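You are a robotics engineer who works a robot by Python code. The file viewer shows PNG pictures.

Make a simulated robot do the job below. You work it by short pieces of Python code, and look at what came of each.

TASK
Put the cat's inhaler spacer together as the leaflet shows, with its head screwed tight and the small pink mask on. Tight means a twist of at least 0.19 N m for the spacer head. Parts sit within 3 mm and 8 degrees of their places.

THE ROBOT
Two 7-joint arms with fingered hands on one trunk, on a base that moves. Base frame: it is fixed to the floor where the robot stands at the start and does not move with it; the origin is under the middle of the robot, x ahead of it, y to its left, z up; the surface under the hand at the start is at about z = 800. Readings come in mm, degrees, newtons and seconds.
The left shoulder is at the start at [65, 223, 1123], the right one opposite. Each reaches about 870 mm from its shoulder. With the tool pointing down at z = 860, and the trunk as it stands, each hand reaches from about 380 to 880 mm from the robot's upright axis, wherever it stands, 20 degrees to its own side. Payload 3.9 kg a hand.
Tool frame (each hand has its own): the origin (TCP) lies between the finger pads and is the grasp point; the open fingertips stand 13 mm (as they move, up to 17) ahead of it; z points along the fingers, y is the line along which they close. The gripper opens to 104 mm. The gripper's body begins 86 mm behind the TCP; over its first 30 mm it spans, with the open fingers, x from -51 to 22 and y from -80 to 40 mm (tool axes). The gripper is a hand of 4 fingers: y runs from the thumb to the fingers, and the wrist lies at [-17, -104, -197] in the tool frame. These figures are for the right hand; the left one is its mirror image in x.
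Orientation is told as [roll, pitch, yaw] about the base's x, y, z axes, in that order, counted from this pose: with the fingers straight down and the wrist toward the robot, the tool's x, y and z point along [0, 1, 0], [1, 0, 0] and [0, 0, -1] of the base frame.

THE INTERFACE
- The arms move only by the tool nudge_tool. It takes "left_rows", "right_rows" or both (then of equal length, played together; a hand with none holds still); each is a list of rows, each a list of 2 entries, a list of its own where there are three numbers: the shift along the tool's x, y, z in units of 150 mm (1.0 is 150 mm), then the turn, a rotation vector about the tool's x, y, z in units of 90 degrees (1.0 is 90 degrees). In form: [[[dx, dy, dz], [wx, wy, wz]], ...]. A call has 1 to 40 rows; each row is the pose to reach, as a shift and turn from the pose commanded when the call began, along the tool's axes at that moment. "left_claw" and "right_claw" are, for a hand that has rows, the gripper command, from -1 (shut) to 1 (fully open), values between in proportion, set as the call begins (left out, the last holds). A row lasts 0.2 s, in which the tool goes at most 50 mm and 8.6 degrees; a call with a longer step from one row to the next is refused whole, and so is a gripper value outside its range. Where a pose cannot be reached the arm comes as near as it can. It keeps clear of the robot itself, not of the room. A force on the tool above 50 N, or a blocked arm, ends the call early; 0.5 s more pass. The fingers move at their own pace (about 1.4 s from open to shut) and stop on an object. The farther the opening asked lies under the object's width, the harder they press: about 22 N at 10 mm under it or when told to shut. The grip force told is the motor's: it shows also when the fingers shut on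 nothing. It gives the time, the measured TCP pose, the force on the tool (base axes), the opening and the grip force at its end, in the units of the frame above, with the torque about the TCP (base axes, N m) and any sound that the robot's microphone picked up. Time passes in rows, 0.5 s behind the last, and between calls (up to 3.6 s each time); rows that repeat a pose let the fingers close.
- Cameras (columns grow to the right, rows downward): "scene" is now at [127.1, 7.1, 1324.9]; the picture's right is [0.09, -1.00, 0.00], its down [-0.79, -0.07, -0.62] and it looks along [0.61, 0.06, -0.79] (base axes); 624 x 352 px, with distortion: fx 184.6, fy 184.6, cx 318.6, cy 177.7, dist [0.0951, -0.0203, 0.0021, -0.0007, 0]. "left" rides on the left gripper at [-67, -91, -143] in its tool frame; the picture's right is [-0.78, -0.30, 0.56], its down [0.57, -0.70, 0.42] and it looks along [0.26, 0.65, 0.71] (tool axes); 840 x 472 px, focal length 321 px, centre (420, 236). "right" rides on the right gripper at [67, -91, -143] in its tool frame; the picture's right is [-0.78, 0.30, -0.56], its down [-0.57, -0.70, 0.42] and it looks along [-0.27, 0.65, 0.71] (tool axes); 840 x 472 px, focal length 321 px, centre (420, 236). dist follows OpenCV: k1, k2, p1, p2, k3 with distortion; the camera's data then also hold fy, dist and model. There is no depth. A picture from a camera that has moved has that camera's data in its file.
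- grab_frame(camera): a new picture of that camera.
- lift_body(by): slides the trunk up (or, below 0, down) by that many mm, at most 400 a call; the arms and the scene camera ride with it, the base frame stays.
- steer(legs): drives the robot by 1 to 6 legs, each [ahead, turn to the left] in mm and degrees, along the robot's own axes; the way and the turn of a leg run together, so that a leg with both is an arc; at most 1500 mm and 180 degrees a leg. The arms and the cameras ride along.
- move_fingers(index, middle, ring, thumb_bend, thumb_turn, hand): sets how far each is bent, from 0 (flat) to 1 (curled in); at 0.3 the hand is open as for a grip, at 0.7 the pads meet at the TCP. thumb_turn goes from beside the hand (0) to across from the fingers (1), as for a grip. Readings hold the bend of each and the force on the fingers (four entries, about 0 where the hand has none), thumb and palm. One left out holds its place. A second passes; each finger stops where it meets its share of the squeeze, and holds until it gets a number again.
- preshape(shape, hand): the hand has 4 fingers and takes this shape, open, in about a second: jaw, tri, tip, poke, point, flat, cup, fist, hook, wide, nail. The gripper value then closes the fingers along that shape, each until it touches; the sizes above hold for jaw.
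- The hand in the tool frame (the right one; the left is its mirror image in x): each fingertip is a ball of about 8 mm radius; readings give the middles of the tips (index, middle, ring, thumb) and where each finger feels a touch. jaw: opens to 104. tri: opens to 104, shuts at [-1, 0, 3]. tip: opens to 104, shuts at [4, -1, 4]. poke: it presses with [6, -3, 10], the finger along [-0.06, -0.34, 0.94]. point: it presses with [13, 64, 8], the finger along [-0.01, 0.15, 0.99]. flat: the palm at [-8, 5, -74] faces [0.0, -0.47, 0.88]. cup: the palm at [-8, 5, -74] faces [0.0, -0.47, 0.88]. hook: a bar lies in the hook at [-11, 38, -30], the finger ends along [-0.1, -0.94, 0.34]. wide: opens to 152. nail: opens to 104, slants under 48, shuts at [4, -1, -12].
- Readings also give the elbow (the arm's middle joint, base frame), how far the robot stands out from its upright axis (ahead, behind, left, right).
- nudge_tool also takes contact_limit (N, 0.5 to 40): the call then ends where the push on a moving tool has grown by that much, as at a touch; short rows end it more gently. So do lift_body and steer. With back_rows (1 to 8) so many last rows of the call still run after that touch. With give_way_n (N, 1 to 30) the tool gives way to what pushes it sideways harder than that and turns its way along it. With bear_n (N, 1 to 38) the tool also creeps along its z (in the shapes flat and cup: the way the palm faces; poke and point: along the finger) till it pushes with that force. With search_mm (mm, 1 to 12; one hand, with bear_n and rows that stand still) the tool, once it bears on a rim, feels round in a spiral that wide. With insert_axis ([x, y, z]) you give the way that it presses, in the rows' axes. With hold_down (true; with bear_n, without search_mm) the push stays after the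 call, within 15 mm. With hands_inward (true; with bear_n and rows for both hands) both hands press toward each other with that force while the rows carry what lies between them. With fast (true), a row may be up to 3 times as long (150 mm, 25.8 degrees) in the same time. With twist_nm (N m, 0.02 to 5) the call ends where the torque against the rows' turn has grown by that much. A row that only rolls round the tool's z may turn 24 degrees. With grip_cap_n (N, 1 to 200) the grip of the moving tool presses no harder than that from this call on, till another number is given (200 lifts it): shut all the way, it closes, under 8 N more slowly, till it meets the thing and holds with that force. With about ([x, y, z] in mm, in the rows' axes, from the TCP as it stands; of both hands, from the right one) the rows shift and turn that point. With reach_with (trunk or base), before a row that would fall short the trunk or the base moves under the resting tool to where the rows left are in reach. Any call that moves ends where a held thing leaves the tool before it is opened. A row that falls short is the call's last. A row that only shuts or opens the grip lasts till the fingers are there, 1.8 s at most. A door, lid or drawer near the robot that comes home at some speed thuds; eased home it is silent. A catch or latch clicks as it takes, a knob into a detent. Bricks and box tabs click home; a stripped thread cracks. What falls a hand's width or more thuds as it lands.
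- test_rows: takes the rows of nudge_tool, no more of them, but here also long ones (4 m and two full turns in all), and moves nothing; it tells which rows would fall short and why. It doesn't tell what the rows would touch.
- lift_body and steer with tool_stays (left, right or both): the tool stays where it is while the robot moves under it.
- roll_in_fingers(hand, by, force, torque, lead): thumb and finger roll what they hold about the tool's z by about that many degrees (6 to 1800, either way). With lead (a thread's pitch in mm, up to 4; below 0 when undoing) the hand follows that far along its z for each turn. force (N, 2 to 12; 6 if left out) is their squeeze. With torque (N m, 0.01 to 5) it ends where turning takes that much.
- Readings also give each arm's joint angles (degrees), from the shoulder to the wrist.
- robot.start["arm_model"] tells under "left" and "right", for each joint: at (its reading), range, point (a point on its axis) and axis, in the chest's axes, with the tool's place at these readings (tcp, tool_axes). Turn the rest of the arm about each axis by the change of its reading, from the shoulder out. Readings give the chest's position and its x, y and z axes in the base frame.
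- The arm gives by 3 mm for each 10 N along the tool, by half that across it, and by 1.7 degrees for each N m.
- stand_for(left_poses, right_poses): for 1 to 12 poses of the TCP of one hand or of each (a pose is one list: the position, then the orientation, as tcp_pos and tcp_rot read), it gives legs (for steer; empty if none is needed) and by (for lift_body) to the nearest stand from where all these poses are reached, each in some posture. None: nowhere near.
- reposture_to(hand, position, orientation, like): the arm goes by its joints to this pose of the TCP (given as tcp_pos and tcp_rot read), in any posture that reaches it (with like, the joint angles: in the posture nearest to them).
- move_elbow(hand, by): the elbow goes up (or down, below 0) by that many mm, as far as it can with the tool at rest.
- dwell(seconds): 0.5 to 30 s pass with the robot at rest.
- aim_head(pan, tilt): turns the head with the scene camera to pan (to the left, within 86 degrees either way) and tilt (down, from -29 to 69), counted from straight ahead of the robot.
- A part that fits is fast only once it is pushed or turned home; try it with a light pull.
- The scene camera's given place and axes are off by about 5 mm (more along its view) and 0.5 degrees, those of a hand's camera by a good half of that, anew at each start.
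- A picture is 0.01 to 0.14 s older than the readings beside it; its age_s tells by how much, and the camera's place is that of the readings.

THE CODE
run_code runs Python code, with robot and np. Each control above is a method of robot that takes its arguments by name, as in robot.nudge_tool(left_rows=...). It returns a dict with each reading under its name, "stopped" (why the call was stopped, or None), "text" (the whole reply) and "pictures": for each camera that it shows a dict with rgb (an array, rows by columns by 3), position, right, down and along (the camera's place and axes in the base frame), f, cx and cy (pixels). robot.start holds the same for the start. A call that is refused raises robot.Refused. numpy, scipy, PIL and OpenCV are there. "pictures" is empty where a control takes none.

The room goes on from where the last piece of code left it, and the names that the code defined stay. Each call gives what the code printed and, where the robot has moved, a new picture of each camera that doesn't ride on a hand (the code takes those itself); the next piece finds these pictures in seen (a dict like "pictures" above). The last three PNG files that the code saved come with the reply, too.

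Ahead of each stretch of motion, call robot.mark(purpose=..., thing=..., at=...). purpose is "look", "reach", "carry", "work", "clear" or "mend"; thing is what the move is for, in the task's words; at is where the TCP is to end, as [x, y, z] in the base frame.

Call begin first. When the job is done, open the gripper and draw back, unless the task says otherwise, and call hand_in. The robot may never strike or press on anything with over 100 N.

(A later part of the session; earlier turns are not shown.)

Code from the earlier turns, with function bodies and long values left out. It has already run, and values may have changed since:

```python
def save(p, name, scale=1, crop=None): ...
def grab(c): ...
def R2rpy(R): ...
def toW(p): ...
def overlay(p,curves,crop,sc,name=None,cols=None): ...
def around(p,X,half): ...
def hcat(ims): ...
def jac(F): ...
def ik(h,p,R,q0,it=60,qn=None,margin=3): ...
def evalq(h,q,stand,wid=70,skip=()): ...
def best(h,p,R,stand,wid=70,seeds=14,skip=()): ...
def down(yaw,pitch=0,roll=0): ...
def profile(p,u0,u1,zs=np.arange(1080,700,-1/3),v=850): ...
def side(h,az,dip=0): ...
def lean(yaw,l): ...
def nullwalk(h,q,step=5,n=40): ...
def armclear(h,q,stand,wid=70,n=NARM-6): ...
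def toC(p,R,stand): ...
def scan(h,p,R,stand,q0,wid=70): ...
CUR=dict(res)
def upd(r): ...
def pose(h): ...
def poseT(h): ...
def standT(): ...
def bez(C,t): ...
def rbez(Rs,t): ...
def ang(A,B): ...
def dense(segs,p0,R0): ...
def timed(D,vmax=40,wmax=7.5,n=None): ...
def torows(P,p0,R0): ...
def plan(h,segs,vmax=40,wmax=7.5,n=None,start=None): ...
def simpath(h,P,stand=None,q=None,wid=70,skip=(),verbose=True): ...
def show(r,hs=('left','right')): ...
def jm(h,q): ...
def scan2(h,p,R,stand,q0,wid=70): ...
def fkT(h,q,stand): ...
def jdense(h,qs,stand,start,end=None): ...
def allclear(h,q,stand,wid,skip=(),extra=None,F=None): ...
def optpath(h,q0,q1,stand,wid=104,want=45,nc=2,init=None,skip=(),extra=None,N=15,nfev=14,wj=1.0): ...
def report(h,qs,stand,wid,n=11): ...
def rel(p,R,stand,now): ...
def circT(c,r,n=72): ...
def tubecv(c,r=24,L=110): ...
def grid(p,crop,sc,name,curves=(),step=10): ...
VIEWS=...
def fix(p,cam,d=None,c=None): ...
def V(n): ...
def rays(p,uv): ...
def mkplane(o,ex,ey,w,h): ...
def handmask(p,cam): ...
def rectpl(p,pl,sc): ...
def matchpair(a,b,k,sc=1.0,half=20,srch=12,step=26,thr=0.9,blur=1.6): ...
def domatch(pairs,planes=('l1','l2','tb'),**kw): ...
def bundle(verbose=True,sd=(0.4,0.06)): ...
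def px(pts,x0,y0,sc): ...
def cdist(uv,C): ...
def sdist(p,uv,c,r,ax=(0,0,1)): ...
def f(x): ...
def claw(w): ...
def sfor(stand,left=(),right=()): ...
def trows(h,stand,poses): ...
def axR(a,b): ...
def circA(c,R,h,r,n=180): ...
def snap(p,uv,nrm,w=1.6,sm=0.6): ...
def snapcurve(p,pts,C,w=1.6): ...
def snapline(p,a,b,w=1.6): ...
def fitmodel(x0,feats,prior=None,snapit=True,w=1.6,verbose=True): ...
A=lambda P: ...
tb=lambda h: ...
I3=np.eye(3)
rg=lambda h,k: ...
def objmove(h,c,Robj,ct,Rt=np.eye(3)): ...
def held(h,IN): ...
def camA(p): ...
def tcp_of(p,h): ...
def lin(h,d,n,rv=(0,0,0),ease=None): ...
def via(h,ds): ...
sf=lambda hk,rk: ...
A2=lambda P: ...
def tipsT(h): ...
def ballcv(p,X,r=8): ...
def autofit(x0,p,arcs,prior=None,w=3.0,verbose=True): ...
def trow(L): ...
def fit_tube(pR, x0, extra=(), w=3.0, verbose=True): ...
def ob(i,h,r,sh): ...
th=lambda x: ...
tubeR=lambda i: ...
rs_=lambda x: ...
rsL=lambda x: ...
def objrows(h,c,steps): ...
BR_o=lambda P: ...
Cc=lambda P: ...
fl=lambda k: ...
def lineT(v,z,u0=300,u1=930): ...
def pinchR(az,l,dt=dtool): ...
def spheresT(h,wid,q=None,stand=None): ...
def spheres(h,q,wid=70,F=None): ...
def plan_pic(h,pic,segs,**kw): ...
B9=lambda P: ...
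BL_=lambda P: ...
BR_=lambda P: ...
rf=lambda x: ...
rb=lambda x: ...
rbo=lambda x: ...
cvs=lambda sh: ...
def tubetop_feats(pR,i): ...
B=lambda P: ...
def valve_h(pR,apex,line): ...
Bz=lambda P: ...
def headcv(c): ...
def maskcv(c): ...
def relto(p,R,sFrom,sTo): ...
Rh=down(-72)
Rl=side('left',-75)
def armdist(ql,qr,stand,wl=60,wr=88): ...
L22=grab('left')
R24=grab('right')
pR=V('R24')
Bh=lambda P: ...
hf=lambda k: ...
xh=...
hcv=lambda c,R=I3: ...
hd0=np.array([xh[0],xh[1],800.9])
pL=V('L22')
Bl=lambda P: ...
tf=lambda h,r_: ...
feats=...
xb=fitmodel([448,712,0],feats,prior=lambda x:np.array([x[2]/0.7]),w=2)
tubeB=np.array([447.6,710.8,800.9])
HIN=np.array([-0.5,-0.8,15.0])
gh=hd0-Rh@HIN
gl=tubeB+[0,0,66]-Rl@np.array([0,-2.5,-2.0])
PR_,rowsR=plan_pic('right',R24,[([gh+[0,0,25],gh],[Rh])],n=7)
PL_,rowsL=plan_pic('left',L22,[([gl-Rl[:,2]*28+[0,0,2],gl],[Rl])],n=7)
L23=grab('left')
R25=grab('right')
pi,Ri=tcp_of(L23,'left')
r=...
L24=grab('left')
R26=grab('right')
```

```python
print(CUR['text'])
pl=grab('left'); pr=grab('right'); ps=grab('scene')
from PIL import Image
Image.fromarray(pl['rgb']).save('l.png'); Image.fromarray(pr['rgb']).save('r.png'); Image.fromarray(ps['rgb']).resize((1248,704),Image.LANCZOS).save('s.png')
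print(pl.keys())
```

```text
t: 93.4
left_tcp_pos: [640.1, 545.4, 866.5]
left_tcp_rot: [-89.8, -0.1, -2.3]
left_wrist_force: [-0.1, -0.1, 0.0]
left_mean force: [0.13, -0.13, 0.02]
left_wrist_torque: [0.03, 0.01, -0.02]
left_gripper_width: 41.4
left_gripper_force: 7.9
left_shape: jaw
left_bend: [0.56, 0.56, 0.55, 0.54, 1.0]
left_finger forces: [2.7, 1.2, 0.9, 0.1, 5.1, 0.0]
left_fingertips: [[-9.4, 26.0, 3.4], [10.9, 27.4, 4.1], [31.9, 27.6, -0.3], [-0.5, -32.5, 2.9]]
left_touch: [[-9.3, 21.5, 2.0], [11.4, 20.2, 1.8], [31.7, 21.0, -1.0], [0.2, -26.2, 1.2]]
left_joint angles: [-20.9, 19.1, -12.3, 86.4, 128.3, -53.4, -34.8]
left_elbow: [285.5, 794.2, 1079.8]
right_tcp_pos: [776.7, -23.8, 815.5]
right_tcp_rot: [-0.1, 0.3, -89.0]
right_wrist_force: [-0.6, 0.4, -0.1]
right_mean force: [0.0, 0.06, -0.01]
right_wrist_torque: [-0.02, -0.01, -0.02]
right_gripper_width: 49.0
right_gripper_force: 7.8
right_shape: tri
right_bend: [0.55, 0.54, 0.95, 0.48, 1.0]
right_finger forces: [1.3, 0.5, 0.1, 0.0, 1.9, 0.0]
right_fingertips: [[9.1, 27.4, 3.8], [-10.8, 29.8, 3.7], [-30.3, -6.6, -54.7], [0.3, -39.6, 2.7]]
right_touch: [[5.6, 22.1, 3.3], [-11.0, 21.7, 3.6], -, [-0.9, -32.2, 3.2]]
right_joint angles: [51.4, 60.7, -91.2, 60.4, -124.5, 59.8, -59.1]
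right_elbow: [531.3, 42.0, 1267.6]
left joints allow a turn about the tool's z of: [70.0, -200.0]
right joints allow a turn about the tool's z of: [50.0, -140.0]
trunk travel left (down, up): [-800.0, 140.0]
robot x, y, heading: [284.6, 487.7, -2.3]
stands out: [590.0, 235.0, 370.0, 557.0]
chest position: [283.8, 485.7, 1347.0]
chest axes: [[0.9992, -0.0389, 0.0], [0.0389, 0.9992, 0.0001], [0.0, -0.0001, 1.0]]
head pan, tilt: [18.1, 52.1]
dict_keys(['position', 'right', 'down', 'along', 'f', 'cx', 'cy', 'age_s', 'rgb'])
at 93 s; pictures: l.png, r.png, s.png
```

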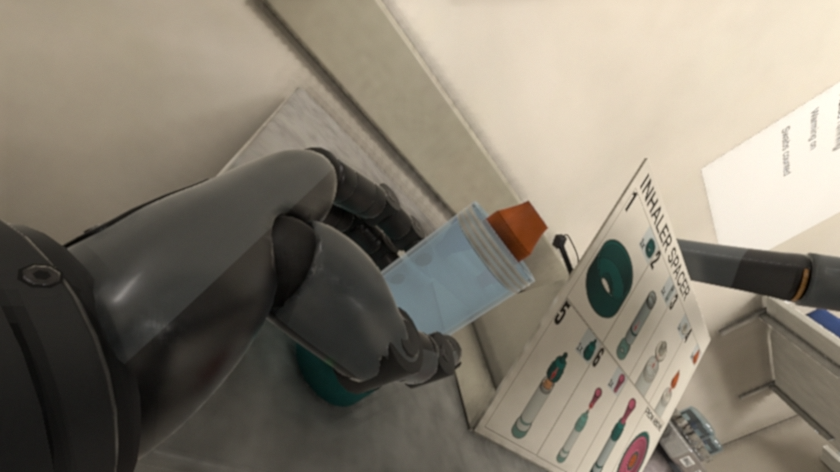

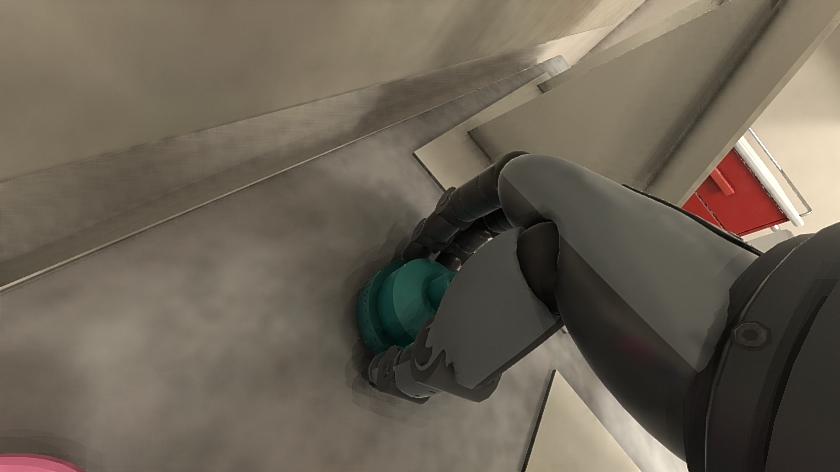

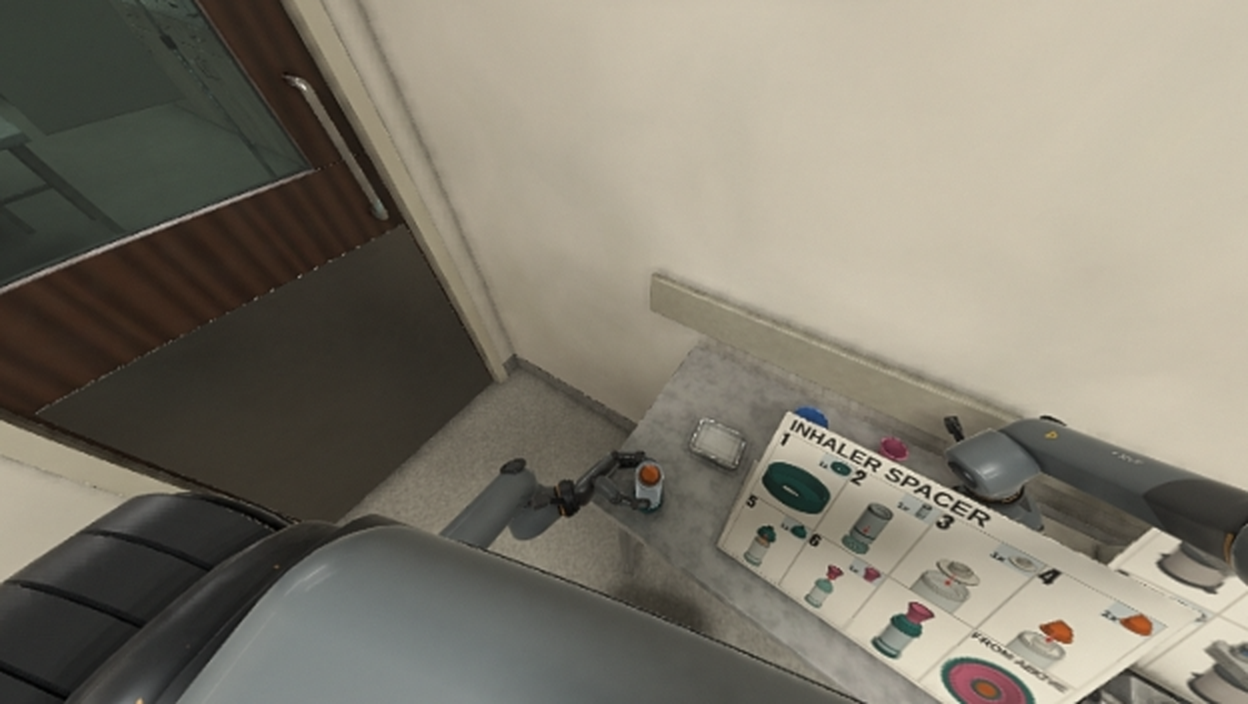

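```python
st=standT();qr=np.array(CUR['right_joint angles']);ql=np.array(CUR['left_joint angles'])
p0,R0=poseT('right');print(p0,R2rpy(R0),st)
tb=np.array([448.5,709,800.9])
for yw in (60,90,110):
    Rg=down(yw)
    segs=[([np.array([749,207,1000.]),np.array([735,225,1130.])],[down(-72),down(-62)]),
          ([np.array([715,250,1200.]),np.array([480,600,1200.]),np.array([450,705,1120.]),np.array([450,709,990.])],[down(-40),down(yw-30),down(yw),down(yw)])]
    P,rows=plan('right',segs,vmax=42,wmax=7.8)
    print('yaw',yw,len(P))
    Q=simpath('right',P,wid=55,verbose=3)
    print('armdist',[round(armdist(ql,q,st,48,55)) for q in Q[-8:]])
    q=Q[-1]
    if yw==110:
        for y in range(130,-91,-10):
            q,e=ik('right',*toC(np.array([449,709,928.]),down(y),st),q)
            m=evalq('right',q,st,55,skip=('tube',));ks=sorted(m,key=m.get)[:3]
            print(y,np.round(q).astype(int),round(e,1),[(k,round(m[k])) for k in ks],round(armdist(ql,q,st,48,55)))
```

```text
[749.  206.9 815.5] [ -0.1   0.3 -71.8] (np.float64(127.48259926392768), np.float64(547.9006450853227), np.float64(14.970535600544702), np.float64(1346.9999999999998))
yaw 60 27
0 [749. 207. 836.] [  53   64  -91   65 -124   62  -59]  [('leaf2', 40), ('rail', 44)]
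3 [747. 210. 958.] [  62   80  -90   85 -121   72  -63]  [('leaf2', 43), ('wall', 66)]
6 [ 740.  219. 1080.] [  72   94  -86   99 -117   80  -72]  [('leaf2', 68), ('wall', 84)]
9 [ 711.  259. 1156.] [  78  104  -81  113 -114   80  -86]  [('wall', 111), ('leaf1', 119)]
12 [ 655.  344. 1174.] [  81  108  -78  129 -112   76  -94]  [('leaf1', 100), ('wall', 160)]
15 [ 595.  439. 1174.] [  83  103  -76  140 -111   72  -99]  [('leaf1', 101), ('self', 143)]
17 [ 556.  504. 1166.] [  38   81  -26  141 -118   87 -111] err 8.8 [('leaf1', 86), ('self', 116)]
18 [ 537.  537. 1159.] [ -34  141   47  136 -101   47  -96]  [('leaf1', 81), ('self', 97)]
20 [ 500.  602. 1137.] [ -50  142   61  136 -107   42 -102] err 20.5 [('self', 87), ('leaf1', 90)]
21 [ 483.  635. 1120.] [ -50  142   60  137 -109   34 -106] err 45.4 [('self', 75), ('leaf1', 106)]
22 [ 468.  664. 1096.] [ -50  142   57  138 -112   26 -109] err 74.7 [('self', 62), ('leaf1', 117)]
23 [ 457.  689. 1066.] [ -50  142   55  139 -116   21 -110] err 107.1 [('self', 53), ('leaf1', 119)]
24 [ 451.  704. 1028.] [ -50  142   52  141 -125   17 -106] err 139.3 [('self', 46), ('leaf1', 115)]
25 [ 450.  708. 1002.] [ -50  142   50  141 -128   15 -106] err 158.7 [('self', 46), ('leaf1', 107)]
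26 [450. 709. 990.] [ -50  142   49  141 -129   14 -105] err 167.3 [('self', 46), ('leaf1', 104)]
armdist [249, 241, 240, 245, 246, 237, 231, 228]
yaw 90 31
0 [749. 207. 836.] [  53   64  -91   65 -124   62  -59]  [('leaf2', 40), ('rail', 44)]
3 [747. 210. 957.] [  62   80  -90   85 -121   71  -62]  [('leaf2', 43), ('wall', 66)]
6 [ 740.  219. 1078.] [  71   94  -86   98 -117   80  -72]  [('leaf2', 67), ('wall', 83)]
9 [ 716.  252. 1153.] [  77  104  -82  111 -114   80  -86]  [('wall', 106), ('leaf1', 121)]
12 [ 673.  316. 1171.] [  79  110  -79  125 -112   72  -98]  [('leaf1', 103), ('wall', 142)]
15 [ 628.  386. 1176.] [  81  112  -78  135 -109   64 -110]  [('leaf1', 99), ('self', 185)]
18 [ 582.  460. 1172.] [  67  107  -61  140 -106   57 -122]  [('leaf1', 95), ('self', 145)]
21 [ 538.  535. 1159.] [  47   89  -39  140 -108   61 -136]  [('leaf1', 82), ('self', 110)]
24 [ 494.  613. 1132.] [  51   69  -49  136 -113   63 -150]  [('self', 90), ('leaf1', 108)]
27 [ 457.  689. 1065.] [  67   54  -75  123 -113   47 -163]  [('self', 91), ('tube', 112)]
30 [450. 709. 990.] [  65   46  -84  113 -117   39 -168]  [('tube', 37), ('self', 96)]
armdist [266, 245, 224, 200, 167, 128, 102, 90]
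yaw 110 33
0 [749. 207. 836.] [  53   64  -91   65 -124   62  -59]  [('leaf2', 40), ('rail', 44)]
3 [747. 210. 959.] [  62   81  -90   85 -121   72  -63]  [('leaf2', 43), ('wall', 67)]
6 [ 740.  219. 1082.] [  72   94  -85   99 -117   80  -73]  [('leaf2', 69), ('wall', 84)]
9 [ 716.  252. 1154.] [  77  105  -82  112 -114   79  -87]  [('wall', 106), ('leaf1', 120)]
12 [ 678.  310. 1170.] [  79  111  -80  124 -112   70 -101]  [('leaf1', 104), ('wall', 137)]
15 [ 638.  371. 1175.] [  80  115  -79  133 -107   60 -116]  [('leaf1', 98), ('wall', 178)]
18 [ 597.  436. 1174.] [  81  113  -79  138 -102   51 -133]  [('leaf1', 100), ('self', 162)]
21 [ 557.  502. 1166.] [  81  105  -79  139  -97   44 -149]  [('leaf1', 87), ('self', 121)]
24 [ 518.  570. 1149.] [  80   90  -80  136  -93   41 -165]  [('leaf1', 89), ('self', 103)]
25 [ 505.  593. 1141.] [ 113   81 -115  134  -90   28 -165] err 5.5 [('self', 98), ('leaf1', 104)]
26 [ 492.  617. 1130.] [ 104   75 -106  132  -94   29 -165] err 12.0 [('self', 93), ('leaf1', 114)]
27 [ 480.  640. 1116.] [ 104   67 -106  130  -97   27 -165] err 18.4 [('self', 89), ('leaf1', 122)]
28 [ 468.  665. 1096.] [ 104   59 -106  127  -99   26 -165] err 25.5 [('self', 86), ('leaf1', 134)]
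29 [ 457.  688. 1066.] [ 104   49 -106  122 -102   26 -165] err 35.2 [('self', 83), ('tube', 118)]
30 [ 451.  704. 1029.] [  95   45 -106  118 -111   22 -165] err 34.8 [('tube', 72), ('self', 86)]
31 [ 450.  708. 1002.] [  92   42 -106  115 -114   22 -165] err 35.1 [('tube', 47), ('self', 88)]
32 [450. 709. 990.] [ 127   12 -139  104 -105  -21 -141]  [('tube', 37), ('leaf1', 108)]
armdist [258, 239, 220, 201, 169, 127, 102, 89]
130 [ 119    0 -143   90 -120  -32 -140] 0.0 [('leaf1', 68), ('self', 131), ('tray', 137)] 36
120 [ 117    5 -142   94 -113  -25 -142] 0.0 [('leaf1', 69), ('tray', 141), ('self', 146)] 34
110 [ 113   11 -139   97 -105  -17 -149] 0.0 [('leaf1', 74), ('self', 127), ('tray', 145)] 32
100 [  97   29 -123  101 -108    4 -159] 0.0 [('leaf1', 73), ('self', 110), ('tray', 149)] 32
90 [  70   41  -96  106 -123   29 -161] 0.0 [('leaf1', 64), ('self', 95), ('tray', 151)] 32
80 [  64   41  -90  110 -136   38 -146] 0.0 [('leaf1', 79), ('self', 83), ('tray', 146)] 31
70 [  58   40  -85  113 -146   48 -134] 0.0 [('self', 75), ('leaf1', 92), ('tray', 141)] 31
60 [  54   39  -82  116 -153   57 -124] 0.0 [('self', 69), ('leaf1', 91), ('tray', 137)] 31
50 [  51   36  -80  117 -159   66 -116] 0.0 [('self', 68), ('leaf1', 87), ('tray', 133)] 31
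40 [  66   31  -92  116 -156   71  -92] 0.0 [('self', 70), ('leaf1', 114), ('tray', 130)] 31
30 [  63   28  -90  114 -157   80  -85] 0.0 [('self', 62), ('leaf1', 107), ('tray', 127)] 31
20 [  61   25  -88  112 -158   88  -79] 0.0 [('self', 56), ('leaf1', 102), ('tray', 126)] 30
10 [  59   22  -86  110 -158   95  -73] 0.0 [('self', 53), ('leaf1', 99), ('tray', 126)] 31
0 [  56   18  -84  107 -158  101  -68] 0.0 [('self', 53), ('leaf1', 95), ('tray', 127)] 32
-10 [  54   15  -82  103 -158  107  -62] 0.0 [('self', 58), ('leaf1', 92), ('tray', 127)] 32
-20 [  66   11  -90   96 -142  105  -45] 0.0 [('self', 65), ('leaf1', 107), ('tray', 126)] 33
-30 [  64    9  -87   92 -141  110  -39] 0.0 [('self', 78), ('leaf1', 104), ('tray', 126)] 34
-40 [  68    6  -89   86 -132  109  -29] 0.0 [('self', 94), ('leaf1', 106), ('tray', 128)] 36
-50 [  70    4  -90   81 -125  109  -21] 0.0 [('leaf1', 105), ('self', 112), ('tray', 130)] 39
-60 [  68    3  -88   77 -123  111  -16] 0.0 [('leaf1', 105), ('self', 132), ('tray', 133)] 41
-70 [  68    2  -87   73 -117  111   -9] 0.0 [('leaf1', 104), ('tray', 136), ('self', 148)] 38
-80 [  68    2  -87   69 -113  111   -2] 0.0 [('leaf1', 100), ('tray', 140), ('self', 146)] 36
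-90 [  66    1  -84   66 -111  111    4] 0.0 [('leaf1', 92), ('self', 143), ('tray', 144)] 35
at 93 s; pictures: none, as the robot has not moved
```

```python
for yw,zt in ((80,1135),):
    segs=[([np.array([749,207,1090.]),np.array([745,207,zt]),np.array([715,360,zt])],[down(-72),down(-66),down(-35)]),
          ([np.array([685,515,zt]),np.array([600,690,zt]),np.array([450,712,1100.]),np.array([449,709,965.])],[down(-5),down(45),down(yw),down(yw)])]
    P,rows=plan('right',segs,vmax=44,wmax=7.8)
    print('yaw',yw,len(P))
    Q=simpath('right',P,wid=55,verbose=1)
    print('armdist',[round(armdist(ql,q,st,48,55)) for q in Q[-8:]])
    print(robot.test_rows(right_rows=rows)['text'])
```

```text
yaw 80 28
0 [749. 207. 837.] [  53   64  -91   65 -124   62  -59]  [('leaf2', 40), ('rail', 45)]
1 [749. 207. 880.] [  56   70  -91   73 -123   66  -59]  [('leaf2', 40), ('wall', 61)]
2 [749. 207. 923.] [  60   76  -90   80 -122   69  -61]  [('leaf2', 41), ('wall', 62)]
3 [748. 209. 966.] [  63   81  -89   85 -120   72  -63]  [('leaf2', 42), ('wall', 64)]
4 [ 747.  211. 1009.] [  66   86  -88   90 -119   76  -66]  [('leaf2', 45), ('wall', 67)]
5 [ 745.  218. 1052.] [  70   90  -87   95 -118   79  -69]  [('leaf2', 57), ('wall', 73)]
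6 [ 742.  233. 1092.] [  73   94  -85  100 -116   81  -74]  [('leaf2', 84), ('wall', 86)]
7 [ 735.  262. 1119.] [  76   96  -83  105 -116   82  -78]  [('wall', 91), ('leaf2', 121)]
8 [ 728.  296. 1131.] [  77   95  -82  109 -116   82  -81]  [('wall', 94), ('leaf1', 116)]
9 [ 720.  332. 1134.] [  78   94  -81  113 -117   81  -83]  [('wall', 98), ('leaf1', 109)]
10 [ 713.  370. 1135.] [  79   91  -81  115 -118   80  -85]  [('leaf1', 101), ('wall', 104)]
11 [ 704.  407. 1135.] [  80   88  -80  117 -118   79  -88]  [('leaf1', 93), ('wall', 111)]
12 [ 694.  441. 1135.] [  81   86  -80  119 -119   77  -90]  [('leaf1', 84), ('wall', 120)]
13 [ 682.  473. 1134.] [  81   83  -79  120 -119   75  -93]  [('leaf1', 75), ('wall', 132)]
14 [ 670.  502. 1133.] [  82   81  -79  121 -120   73  -96]  [('leaf1', 67), ('wall', 145)]
15 [ 656.  530. 1132.] [  82   78  -79  122 -120   71 -100]  [('leaf1', 59), ('wall', 159)]
16 [ 641.  556. 1130.] [  82   75  -79  123 -120   68 -104]  [('leaf1', 53), ('wall', 173)]
17 [ 624.  581. 1127.] [  83   73  -79  123 -120   66 -108]  [('leaf1', 50), ('wall', 190)]
18 [ 607.  604. 1123.] [  83   70  -79  124 -120   63 -112]  [('leaf1', 52), ('self', 186)]
19 [ 588.  625. 1118.] [  83   68  -80  124 -119   60 -116]  [('leaf1', 61), ('self', 180)]
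20 [ 568.  645. 1111.] [  82   65  -80  124 -119   57 -121]  [('leaf1', 75), ('self', 168)]
21 [ 547.  663. 1102.] [  82   62  -81  123 -119   54 -126]  [('leaf1', 92), ('self', 151)]
22 [ 524.  679. 1090.] [  82   58  -82  123 -119   51 -130]  [('leaf1', 109), ('self', 134)]
23 [ 500.  693. 1072.] [  81   55  -84  122 -120   48 -135]  [('self', 117), ('tube', 122)]
24 [ 474.  704. 1044.] [  79   50  -87  121 -123   44 -139]  [('tube', 91), ('self', 100)]
25 [ 455.  709. 1005.] [  76   46  -90  118 -127   41 -141]  [('tube', 52), ('self', 88)]
26 [450. 709. 978.] [  73   44  -92  116 -131   39 -141]  [('tube', 25), ('self', 84)]
27 [449. 709. 965.] [  72   43  -92  115 -133   38 -141]  [('tube', 12), ('self', 83)]
armdist [241, 221, 200, 175, 144, 104, 78, 66]
every row is in reach
right fingertips at the last pose, as now bent (base frame): [[643.0, 573.0, 960.0], [662.0, 566.0, 960.0], [663.0, 525.0, 1018.0], [621.0, 510.0, 961.0]]
at 93 s; pictures: scene
```

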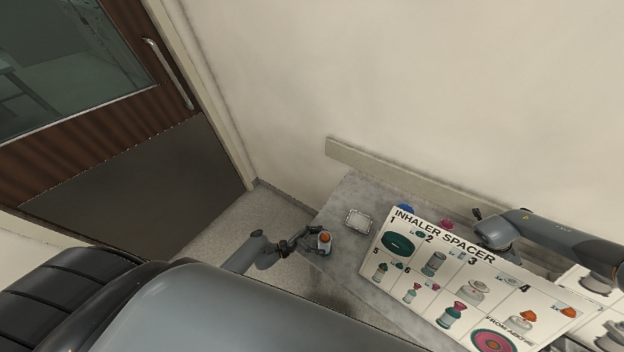

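```python
Rg=down(80);hoff=np.array([-1,-4.5,15.])
hov=np.array([448.5,709,957.])-Rg@hoff
zt=1135
segs=[([np.array([749,207,1090.]),np.array([745,207,zt]),np.array([715,360,zt])],[down(-72),down(-66),down(-35)]),
      ([np.array([685,515,zt]),np.array([600,690,zt]),np.array([hov[0],hov[1]+2,1105.]),hov],[down(-5),down(45),Rg,Rg])]
P,rows=plan('right',segs,vmax=44,wmax=7.8)
p0,R0=poseT('right')
P=[(p0+[0,0,3],R0)]+P
rows=torows(P,p0,R0);print(len(rows),hov)
Z=[[[0,0,0],[0,0,0]]]
robot.mark(purpose='carry',thing='spacer head',at=toW(hov).tolist())
r=upd(robot.nudge_tool(right_rows=rows,left_rows=Z*len(rows),grip_cap_n=200))
show(r)
pl=grab('left');pr=grab('right')
VIEWS['L30']=(pl,'left');VIEWS['R30']=(pr,'right')
save(pl,'l.png');save(pr,'r.png')
print(tcp_of(pl,'left')[0],R2rpy(tcp_of(pl,'left')[1]),tcp_of(pr,'right')[0],R2rpy(tcp_of(pr,'right')[1]))
```

```text
29 [448.3 713.6 972. ]
t 99.7 stopped None stand [ 129.1  548.4   15.  1346.8]
left T [450.3 710.5 866.4] rpyT [-89.8  -0.2  14.9] F [-0.4  0.2  0.2] M [-0.01, -0.05, -0.02] w 35.4 g 22.3 ff [11.8, 6.5, 2.9, 0.0, 20.8, 0.0] q [-20.9, 19.2, -12.3, 86.5, 128.3, -53.3, -34.8]
right T [450.7 715.2 972.2] rpyT [ 0.2  0.  80. ] F [ 0.1 -0.1 -0.3] M [0.01, 0.0, 0.04] w 41.6 g 21.5 ff [11.0, 11.2, 0.0, 0.0, 22.2, 0.1] q [72.3, 42.6, -91.4, 114.5, -131.0, 39.1, -141.8]
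  > left_touch: [[-9.5, 20.0, 2.0], [10.9, 20.1, 1.9], [31.9, 20.9, -1.4], [0.3, -26.4, 0.8]]
  > right_touch: [[7.5, 22.4, 4.0], [-11.2, 22.0, 4.4], -, [0.0, -30.8, 2.1]]
  > left joints allow a turn about the tool's z of: [70.0, -200.0]
  > right joints allow a turn about the tool's z of: [360.0, -10.0]
[449.9 710.3 865.4] [-89.8  -0.2  14.8] [450.2 716.5 971.2] [ 0.3 -0.1 80. ]
at 100 s; pictures: scene, l.png, r.png
```

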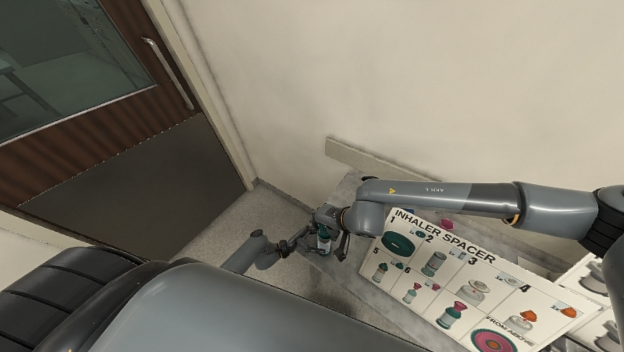

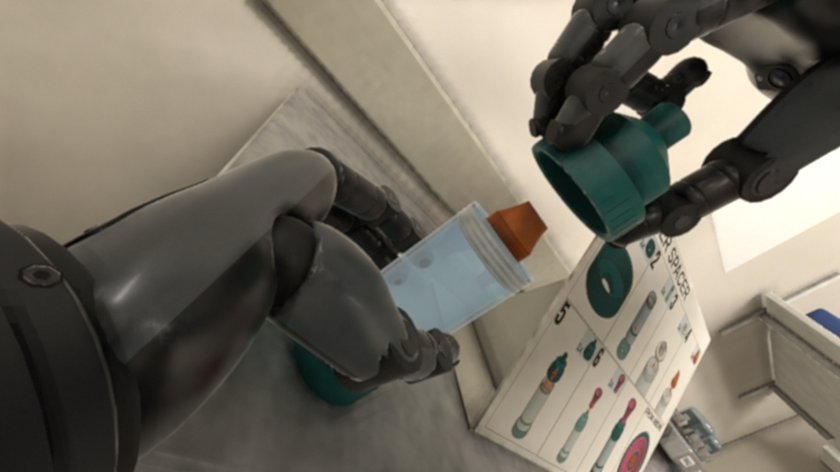

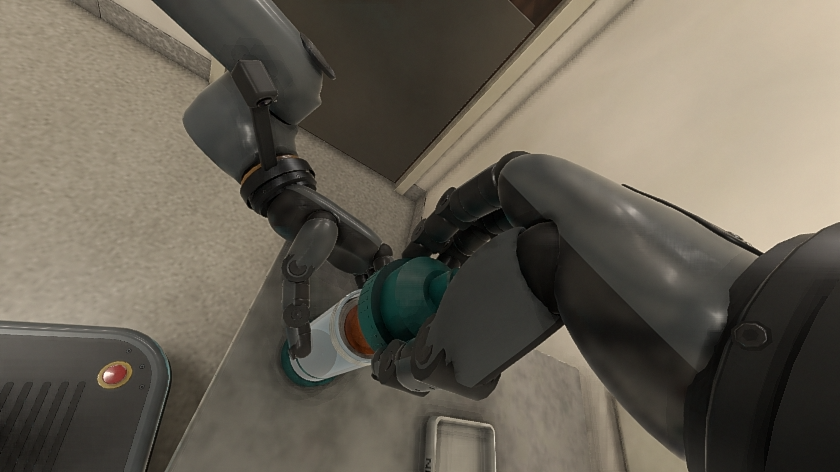

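```python
L=V('L30');Rr=V('R30')
pT,RT=tcp_of(pr,'right');hc=pT+RT@hoff
tcv=lambda c,R=I3:[circA(c,R,h,r_,60) for h,r_ in((0,27.4),(16.4,27.4),(119.5,23.9))]
tb=np.array([449.,709.5,800.9])
grid(L,(440,80,710,310),5,'a.png',hcv(hc)+tcv(tb))
grid(Rr,(270,240,470,400),6,'b.png',hcv(hc)+tcv(tb))
print(hc)
```

```text
[450.4 711.9 956.2]
at 100 s; pictures: a.png, b.png
```

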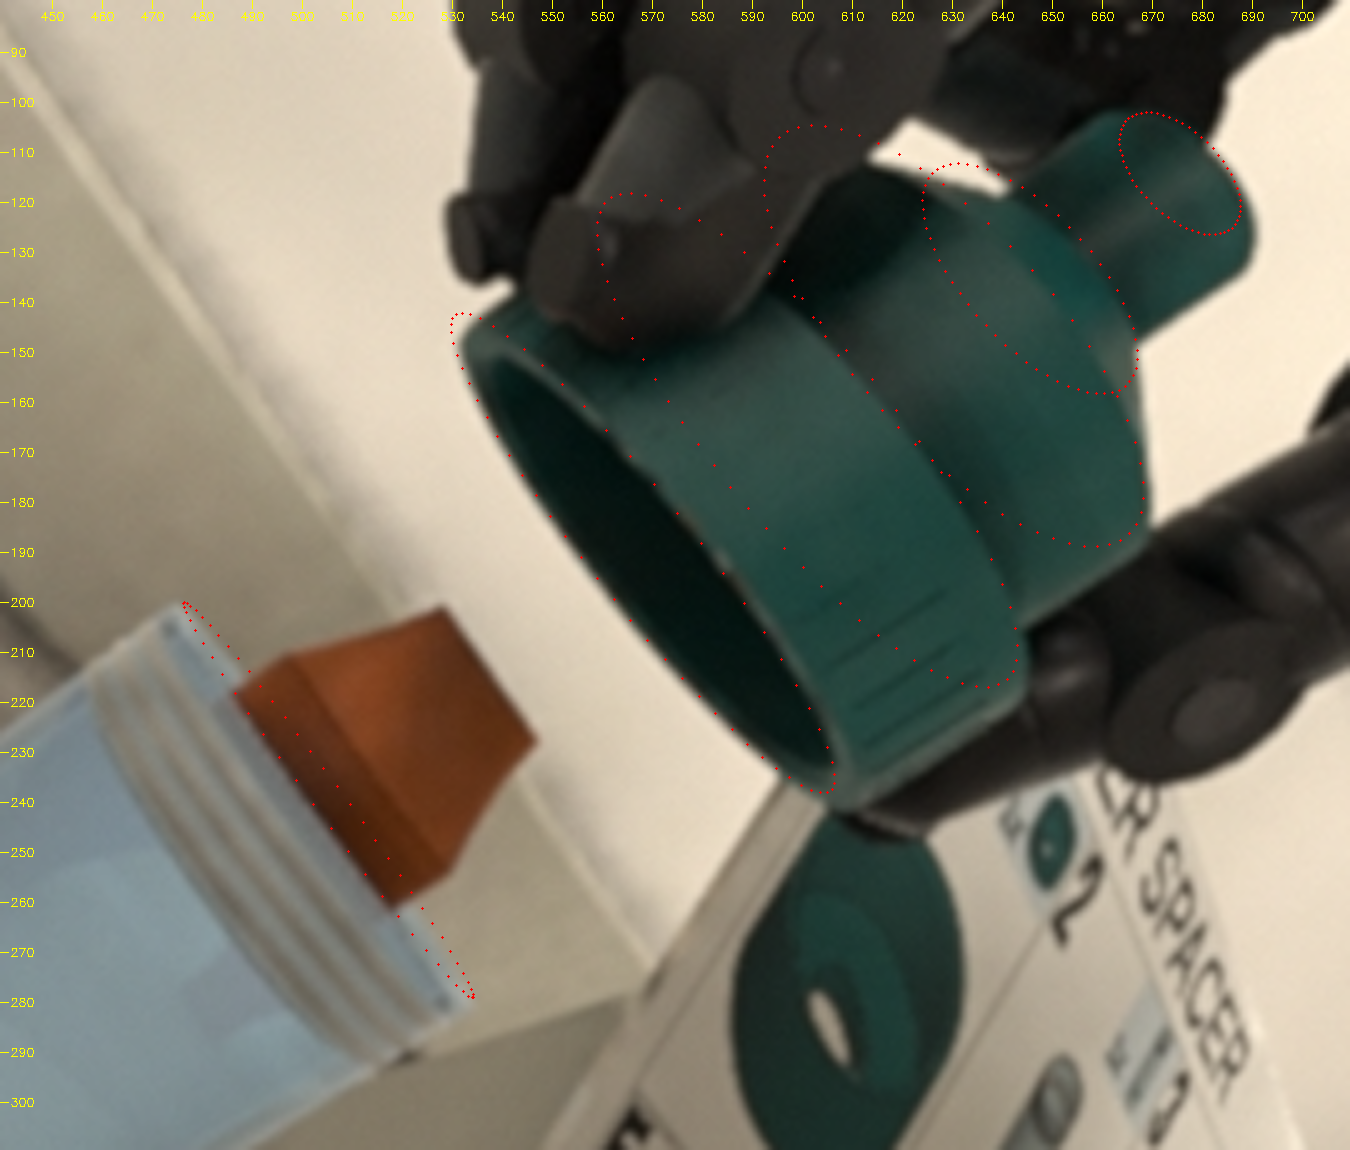

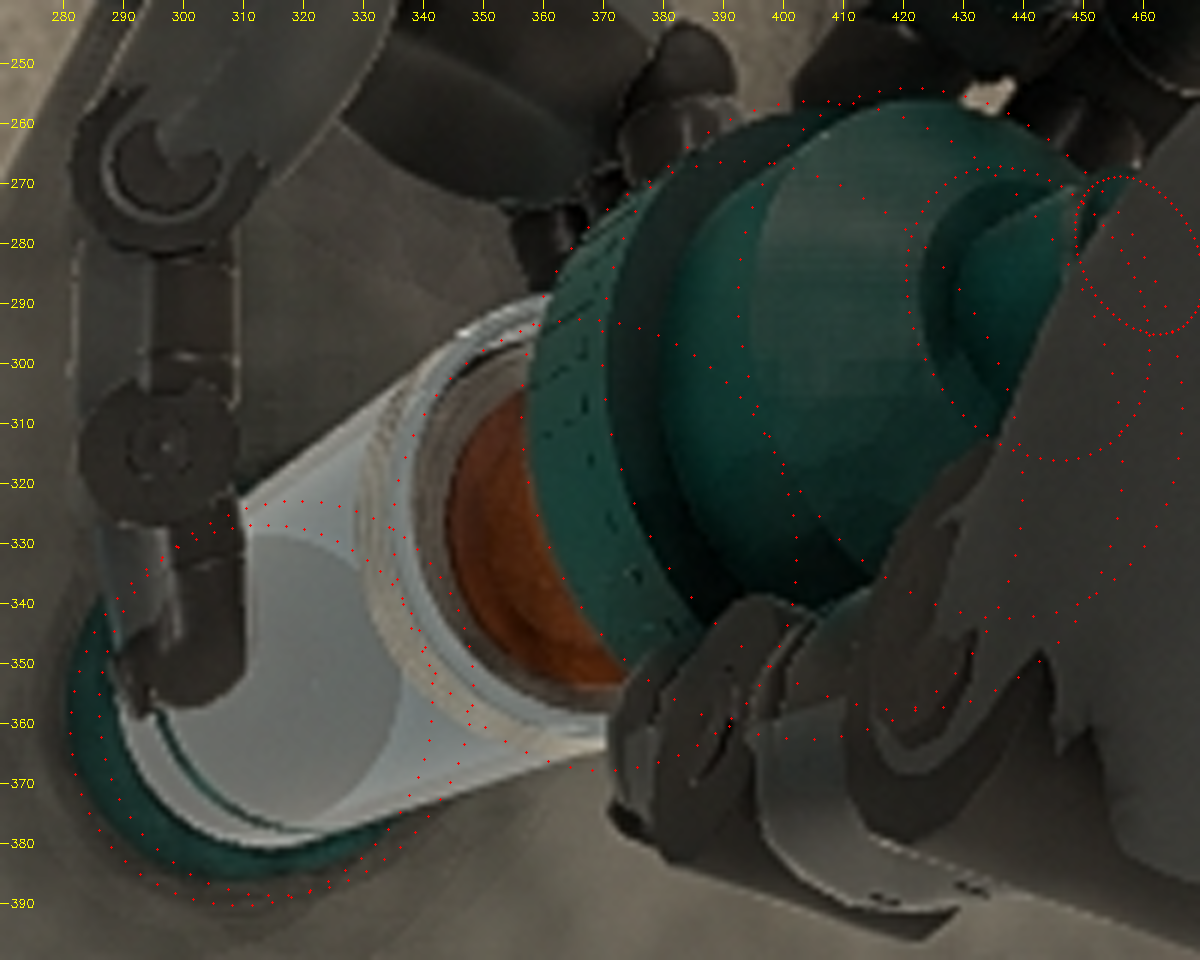

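```python
a_=lambda pts:px(pts,440,80,5);b_=lambda pts:px(pts,270,240,6)
feats=[
(L,'c',a_([(463,350),(475,385),(500,430),(540,495),(590,565),(640,625),(700,695),(760,760),(810,800),(840,808)]),ob(0,0,lambda x:x[13],1),1),
(L,'c',a_([(492,358),(540,380),(600,432),(660,495),(720,565),(780,655),(820,720),(835,770)]),ob(0,0,lambda x:x[14],1),0.6),
(L,'c',a_([(780,295),(850,365),(920,450),(980,540),(1015,610),(1028,660)]),ob(0,lambda x:x[15],lambda x:x[13],1),0.6),
(L,'s',a_([(860,800),(1015,708)]),ob(0,8,lambda x:x[13],1),0.5),
(L,'s',a_([(1035,620),(1140,548)]),ob(0,22,22.9,1),0.5),
(L,'s',a_([(1148,341),(1235,283)]),ob(0,45,9.1,1),0.7),
(L,'c',a_([(1215,155),(1245,195),(1256,235),(1250,265)]),ob(0,lambda x:x[16],9.1,1),0.6),
(L,'s',np.array([(388,269),(455,216)],float),ob(5,90,23.9,1),1),
(L,'s',np.array([(455,333),(514,295)],float),ob(5,90,23.9,1),1),
(L,'c',a_([(190,610),(210,642),(228,670),(420,925),(445,962),(465,995)]),ob(5,119.5,23.9,1),0.7),
(Rr,'c',b_([(590,235),(555,285),(532,350),(526,420),(535,490),(560,565),(595,625),(620,655)]),ob(0,0,lambda x:x[13],0),1),
(Rr,'c',b_([(770,115),(700,150),(650,200),(618,270),(608,350),(615,440),(640,520),(675,590)]),ob(0,lambda x:x[15],lambda x:x[13],0),1),
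(Rr,'c',b_([(870,102),(920,100),(980,112),(1040,140),(800,140),(770,200),(755,280),(760,360),(780,450),(820,530)]),ob(0,30.6,22.9,0),0.7),
(Rr,'c',b_([(1030,180),(980,188),(940,220),(920,280),(930,345),(965,410)]),ob(0,38.7,12.4,0),0.7),
(Rr,'c',b_([(545,293),(500,305),(460,335)]),ob(5,lambda x:x[17],lambda x:x[18],0),0.5),
(Rr,'c',b_([(500,348),(460,370),(428,415),(412,480),(415,550),(440,620),(480,675),(540,705),(590,712)]),ob(5,119.5,lambda x:x[19],0),0.7),
(Rr,'s',b_([(250,494),(390,392)]),ob(5,60,23.9,0),1),
(Rr,'s',b_([(410,814),(520,778)]),ob(5,60,23.9,0),1),
(Rr,'c',b_([(100,600),(75,650),(68,710),(85,780),(130,835),(190,870),(260,880),(330,862)]),ob(5,0,27.4,0),1),
]
x0=np.r_[hc,0,0,tb,0,0,0,0,0,27.7,25,16.2,51.6,117,24.5,21.5]
prior=lambda x:np.r_[(x[7]-800.9)/2,x[8:10]/1.0,x[10:13]/3,(x[13]-27.7)/0.4,(x[15]-16.2)/0.5,(x[16]-51.6)/1,(x[17]-117)/3,(x[18]-24.5)/1,(x[19]-21.5)/1]
x=fitmodel(x0,feats,prior)
Rh_=axR(x[3],x[4]);Rt_=axR(x[8],x[9]);top=x[5:8]+Rt_[:,2]*119.5
print('head',x[:3],'tube top',top,'diff',top-x[:3],'head in tool',RT.T@(x[:3]-pT),RT.T@Rh_[:,2])
sh=x[10:13]
grid(L,(380,80,710,350),4,'a.png',hcv(x[:3]-sh,Rh_)+tcv(x[5:8]-sh,Rt_))
grid(Rr,(270,240,470,400),6,'b.png',hcv(x[:3],Rh_)+tcv(x[5:8],Rt_))
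x30=x.copy()
```

```text
x [451.23, 711.4, 955.62, -0.22, 1.23, 447.0, 712.06, 800.53, -0.38, 0.49, 0.7, 2.63, -1.1, 28.08, 25.24, 15.37, 51.51, 117.75, 24.36, 22.08] +- [0.18, 0.19, 0.32, 0.12, 0.14, 0.14, 0.13, 0.35, 0.1, 0.11, 0.3, 0.31, 0.33, 0.1, 0.32, 0.11, 0.16, 1.57, 0.26, 0.18]
  res [(45, 0.0, 0.18), (37, -0.01, 0.24), (20, 0.04, 0.24), (14, 0.92, 0.16), (11, 0.96, 0.09), (9, -0.66, 0.05), (20, 0.14, 0.64), (11, -0.1, 1.14), (29, -0.12, 0.15), (14, 0.04, 0.74), (24, -0.12, 0.31), (27, -0.03, 0.24), (48, 0.31, 0.35), (35, 0.03, 0.32), (8, -0.0, 0.11), (35, -0.01, 0.3), (12, 0.27, 0.06), (8, 0.11, 0.03), (38, -0.04, 0.38)]
head [451.2 711.4 955.6] tube top [448.  712.9 920. ] diff [ -3.2   1.5 -35.6] head in tool [-1.9 -4.8 15.6] [-0.  0. -1.]
at 100 s; pictures: a.png, b.png
```

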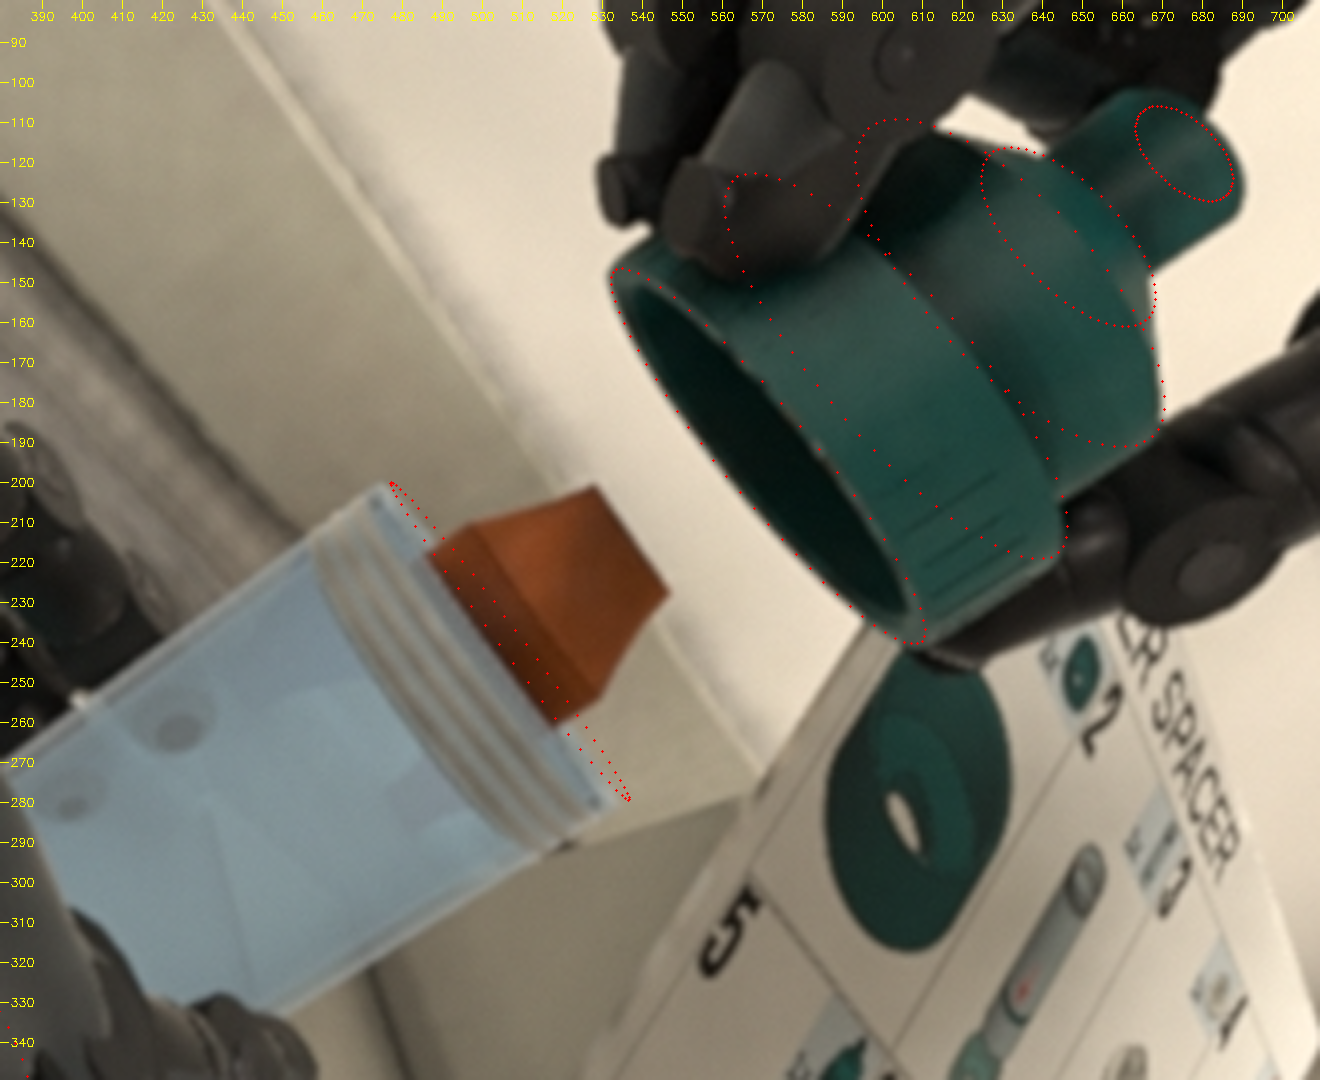

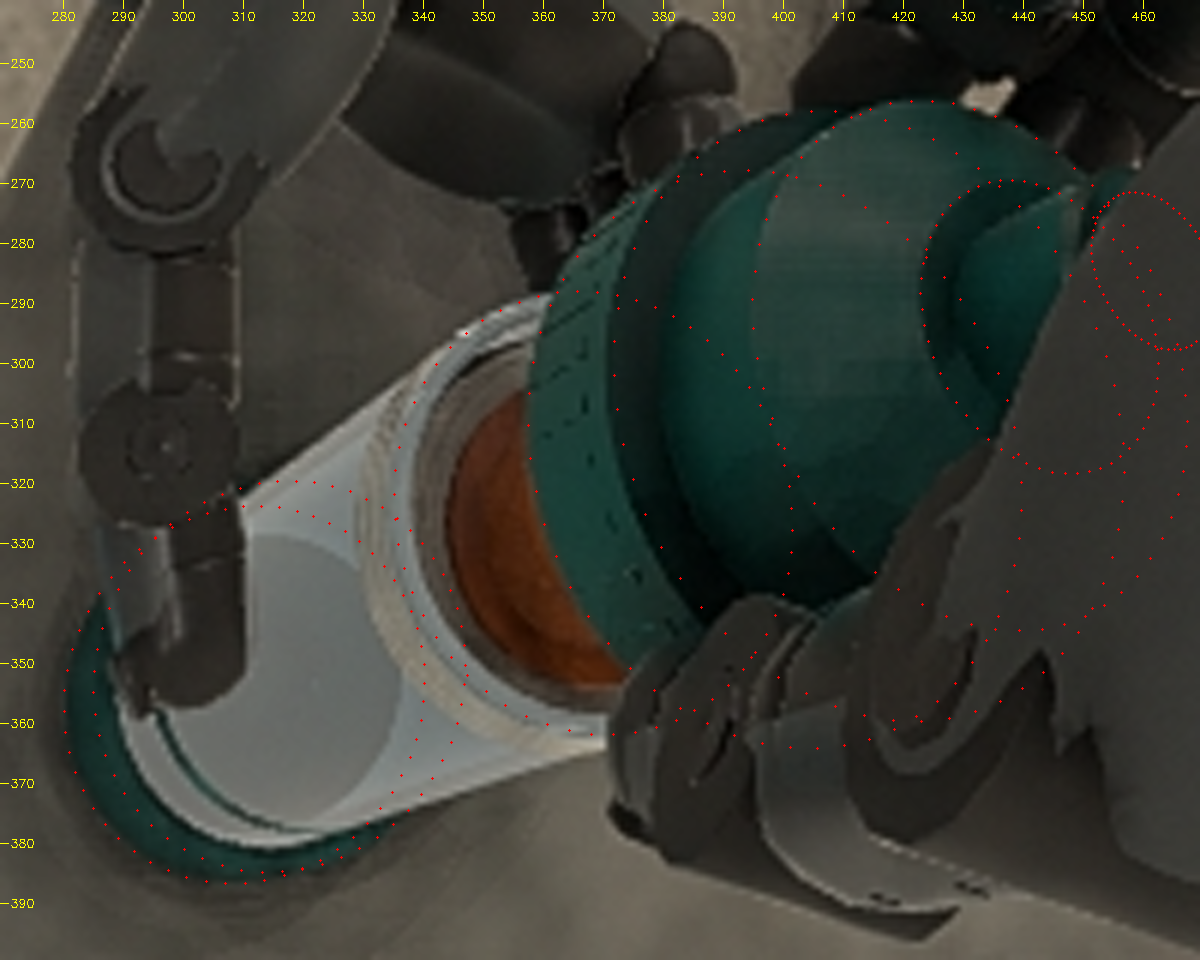

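```python
c=poseT('right')[0]+poseT('right')[1]@np.array([-1.9,-4.8,15.6])
d=np.array([-3.1,1.4,-31.5])
steps=[(d*np.array([min(1,f*2),min(1,f*2),f]),np.array([0,-0.7,0])*min(1,f*2)) for f in (0.15,0.32,0.5,0.66,0.8,0.92,1.0)]
robot.mark(purpose='carry',thing='spacer head',at=toW(poseT('right')[0]+d).tolist())
r=upd(robot.nudge_tool(right_rows=objrows('right',c,steps),contact_limit=3))
show(r)
pl=grab('left');pr=grab('right')
VIEWS['L31']=(pl,'left');VIEWS['R31']=(pr,'right')
L=V('L31');Rr=V('R31');pT,RT=tcp_of(pr,'right');print(pT,R2rpy(RT))
hc=pT+RT@np.array([-1.9,-4.8,15.6])
grid(L,(420,120,670,340),5,'a.png',hcv(hc-sh)+tcv(x30[5:8]-sh,Rt_))
grid(Rr,(270,240,470,400),6,'b.png',hcv(hc)+tcv(x30[5:8],Rt_))
print(hc)
```

```text
t 101.6 stopped None stand [ 129.   548.4   15.  1346.7]
left T [450.2 710.5 866.4] rpyT [-89.8  -0.1  14.9] F [-0.1 -0.9 -0.2] M [-0.01, -0.07, 0.03] w 35.4 g 22.1 ff [11.9, 6.4, 2.8, 0.0, 20.7, 0.0] q [-20.9, 19.2, -12.3, 86.5, 128.3, -53.3, -34.7]
right T [444.4 714.9 940.6] rpyT [-0.4 -0.1 80. ] F [-0.7 -0.4  0.4] M [0.0, -0.03, -0.03] w 41.6 g 21.9 ff [10.9, 11.2, 0.1, 0.1, 22.2, 0.0] q [68.7, 40.0, -92.6, 112.0, -137.0, 38.8, -139.9]
  > left_touch: [[-9.2, 20.0, 1.7], [10.5, 19.2, 2.3], [31.5, 21.3, -1.8], [-0.2, -26.3, 1.3]]
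  > right_touch: [[6.7, 22.5, 3.6], [-11.5, 22.1, 3.3], -, [0.1, -30.8, 2.9]]
  > right joints allow a turn about the tool's z of: [360.0, -20.0]
[445.1 715.4 940.1] [-0.5 -0.  79.9]
[446.3 710.3 924.5]
at 102 s; pictures: scene, a.png, b.png
```

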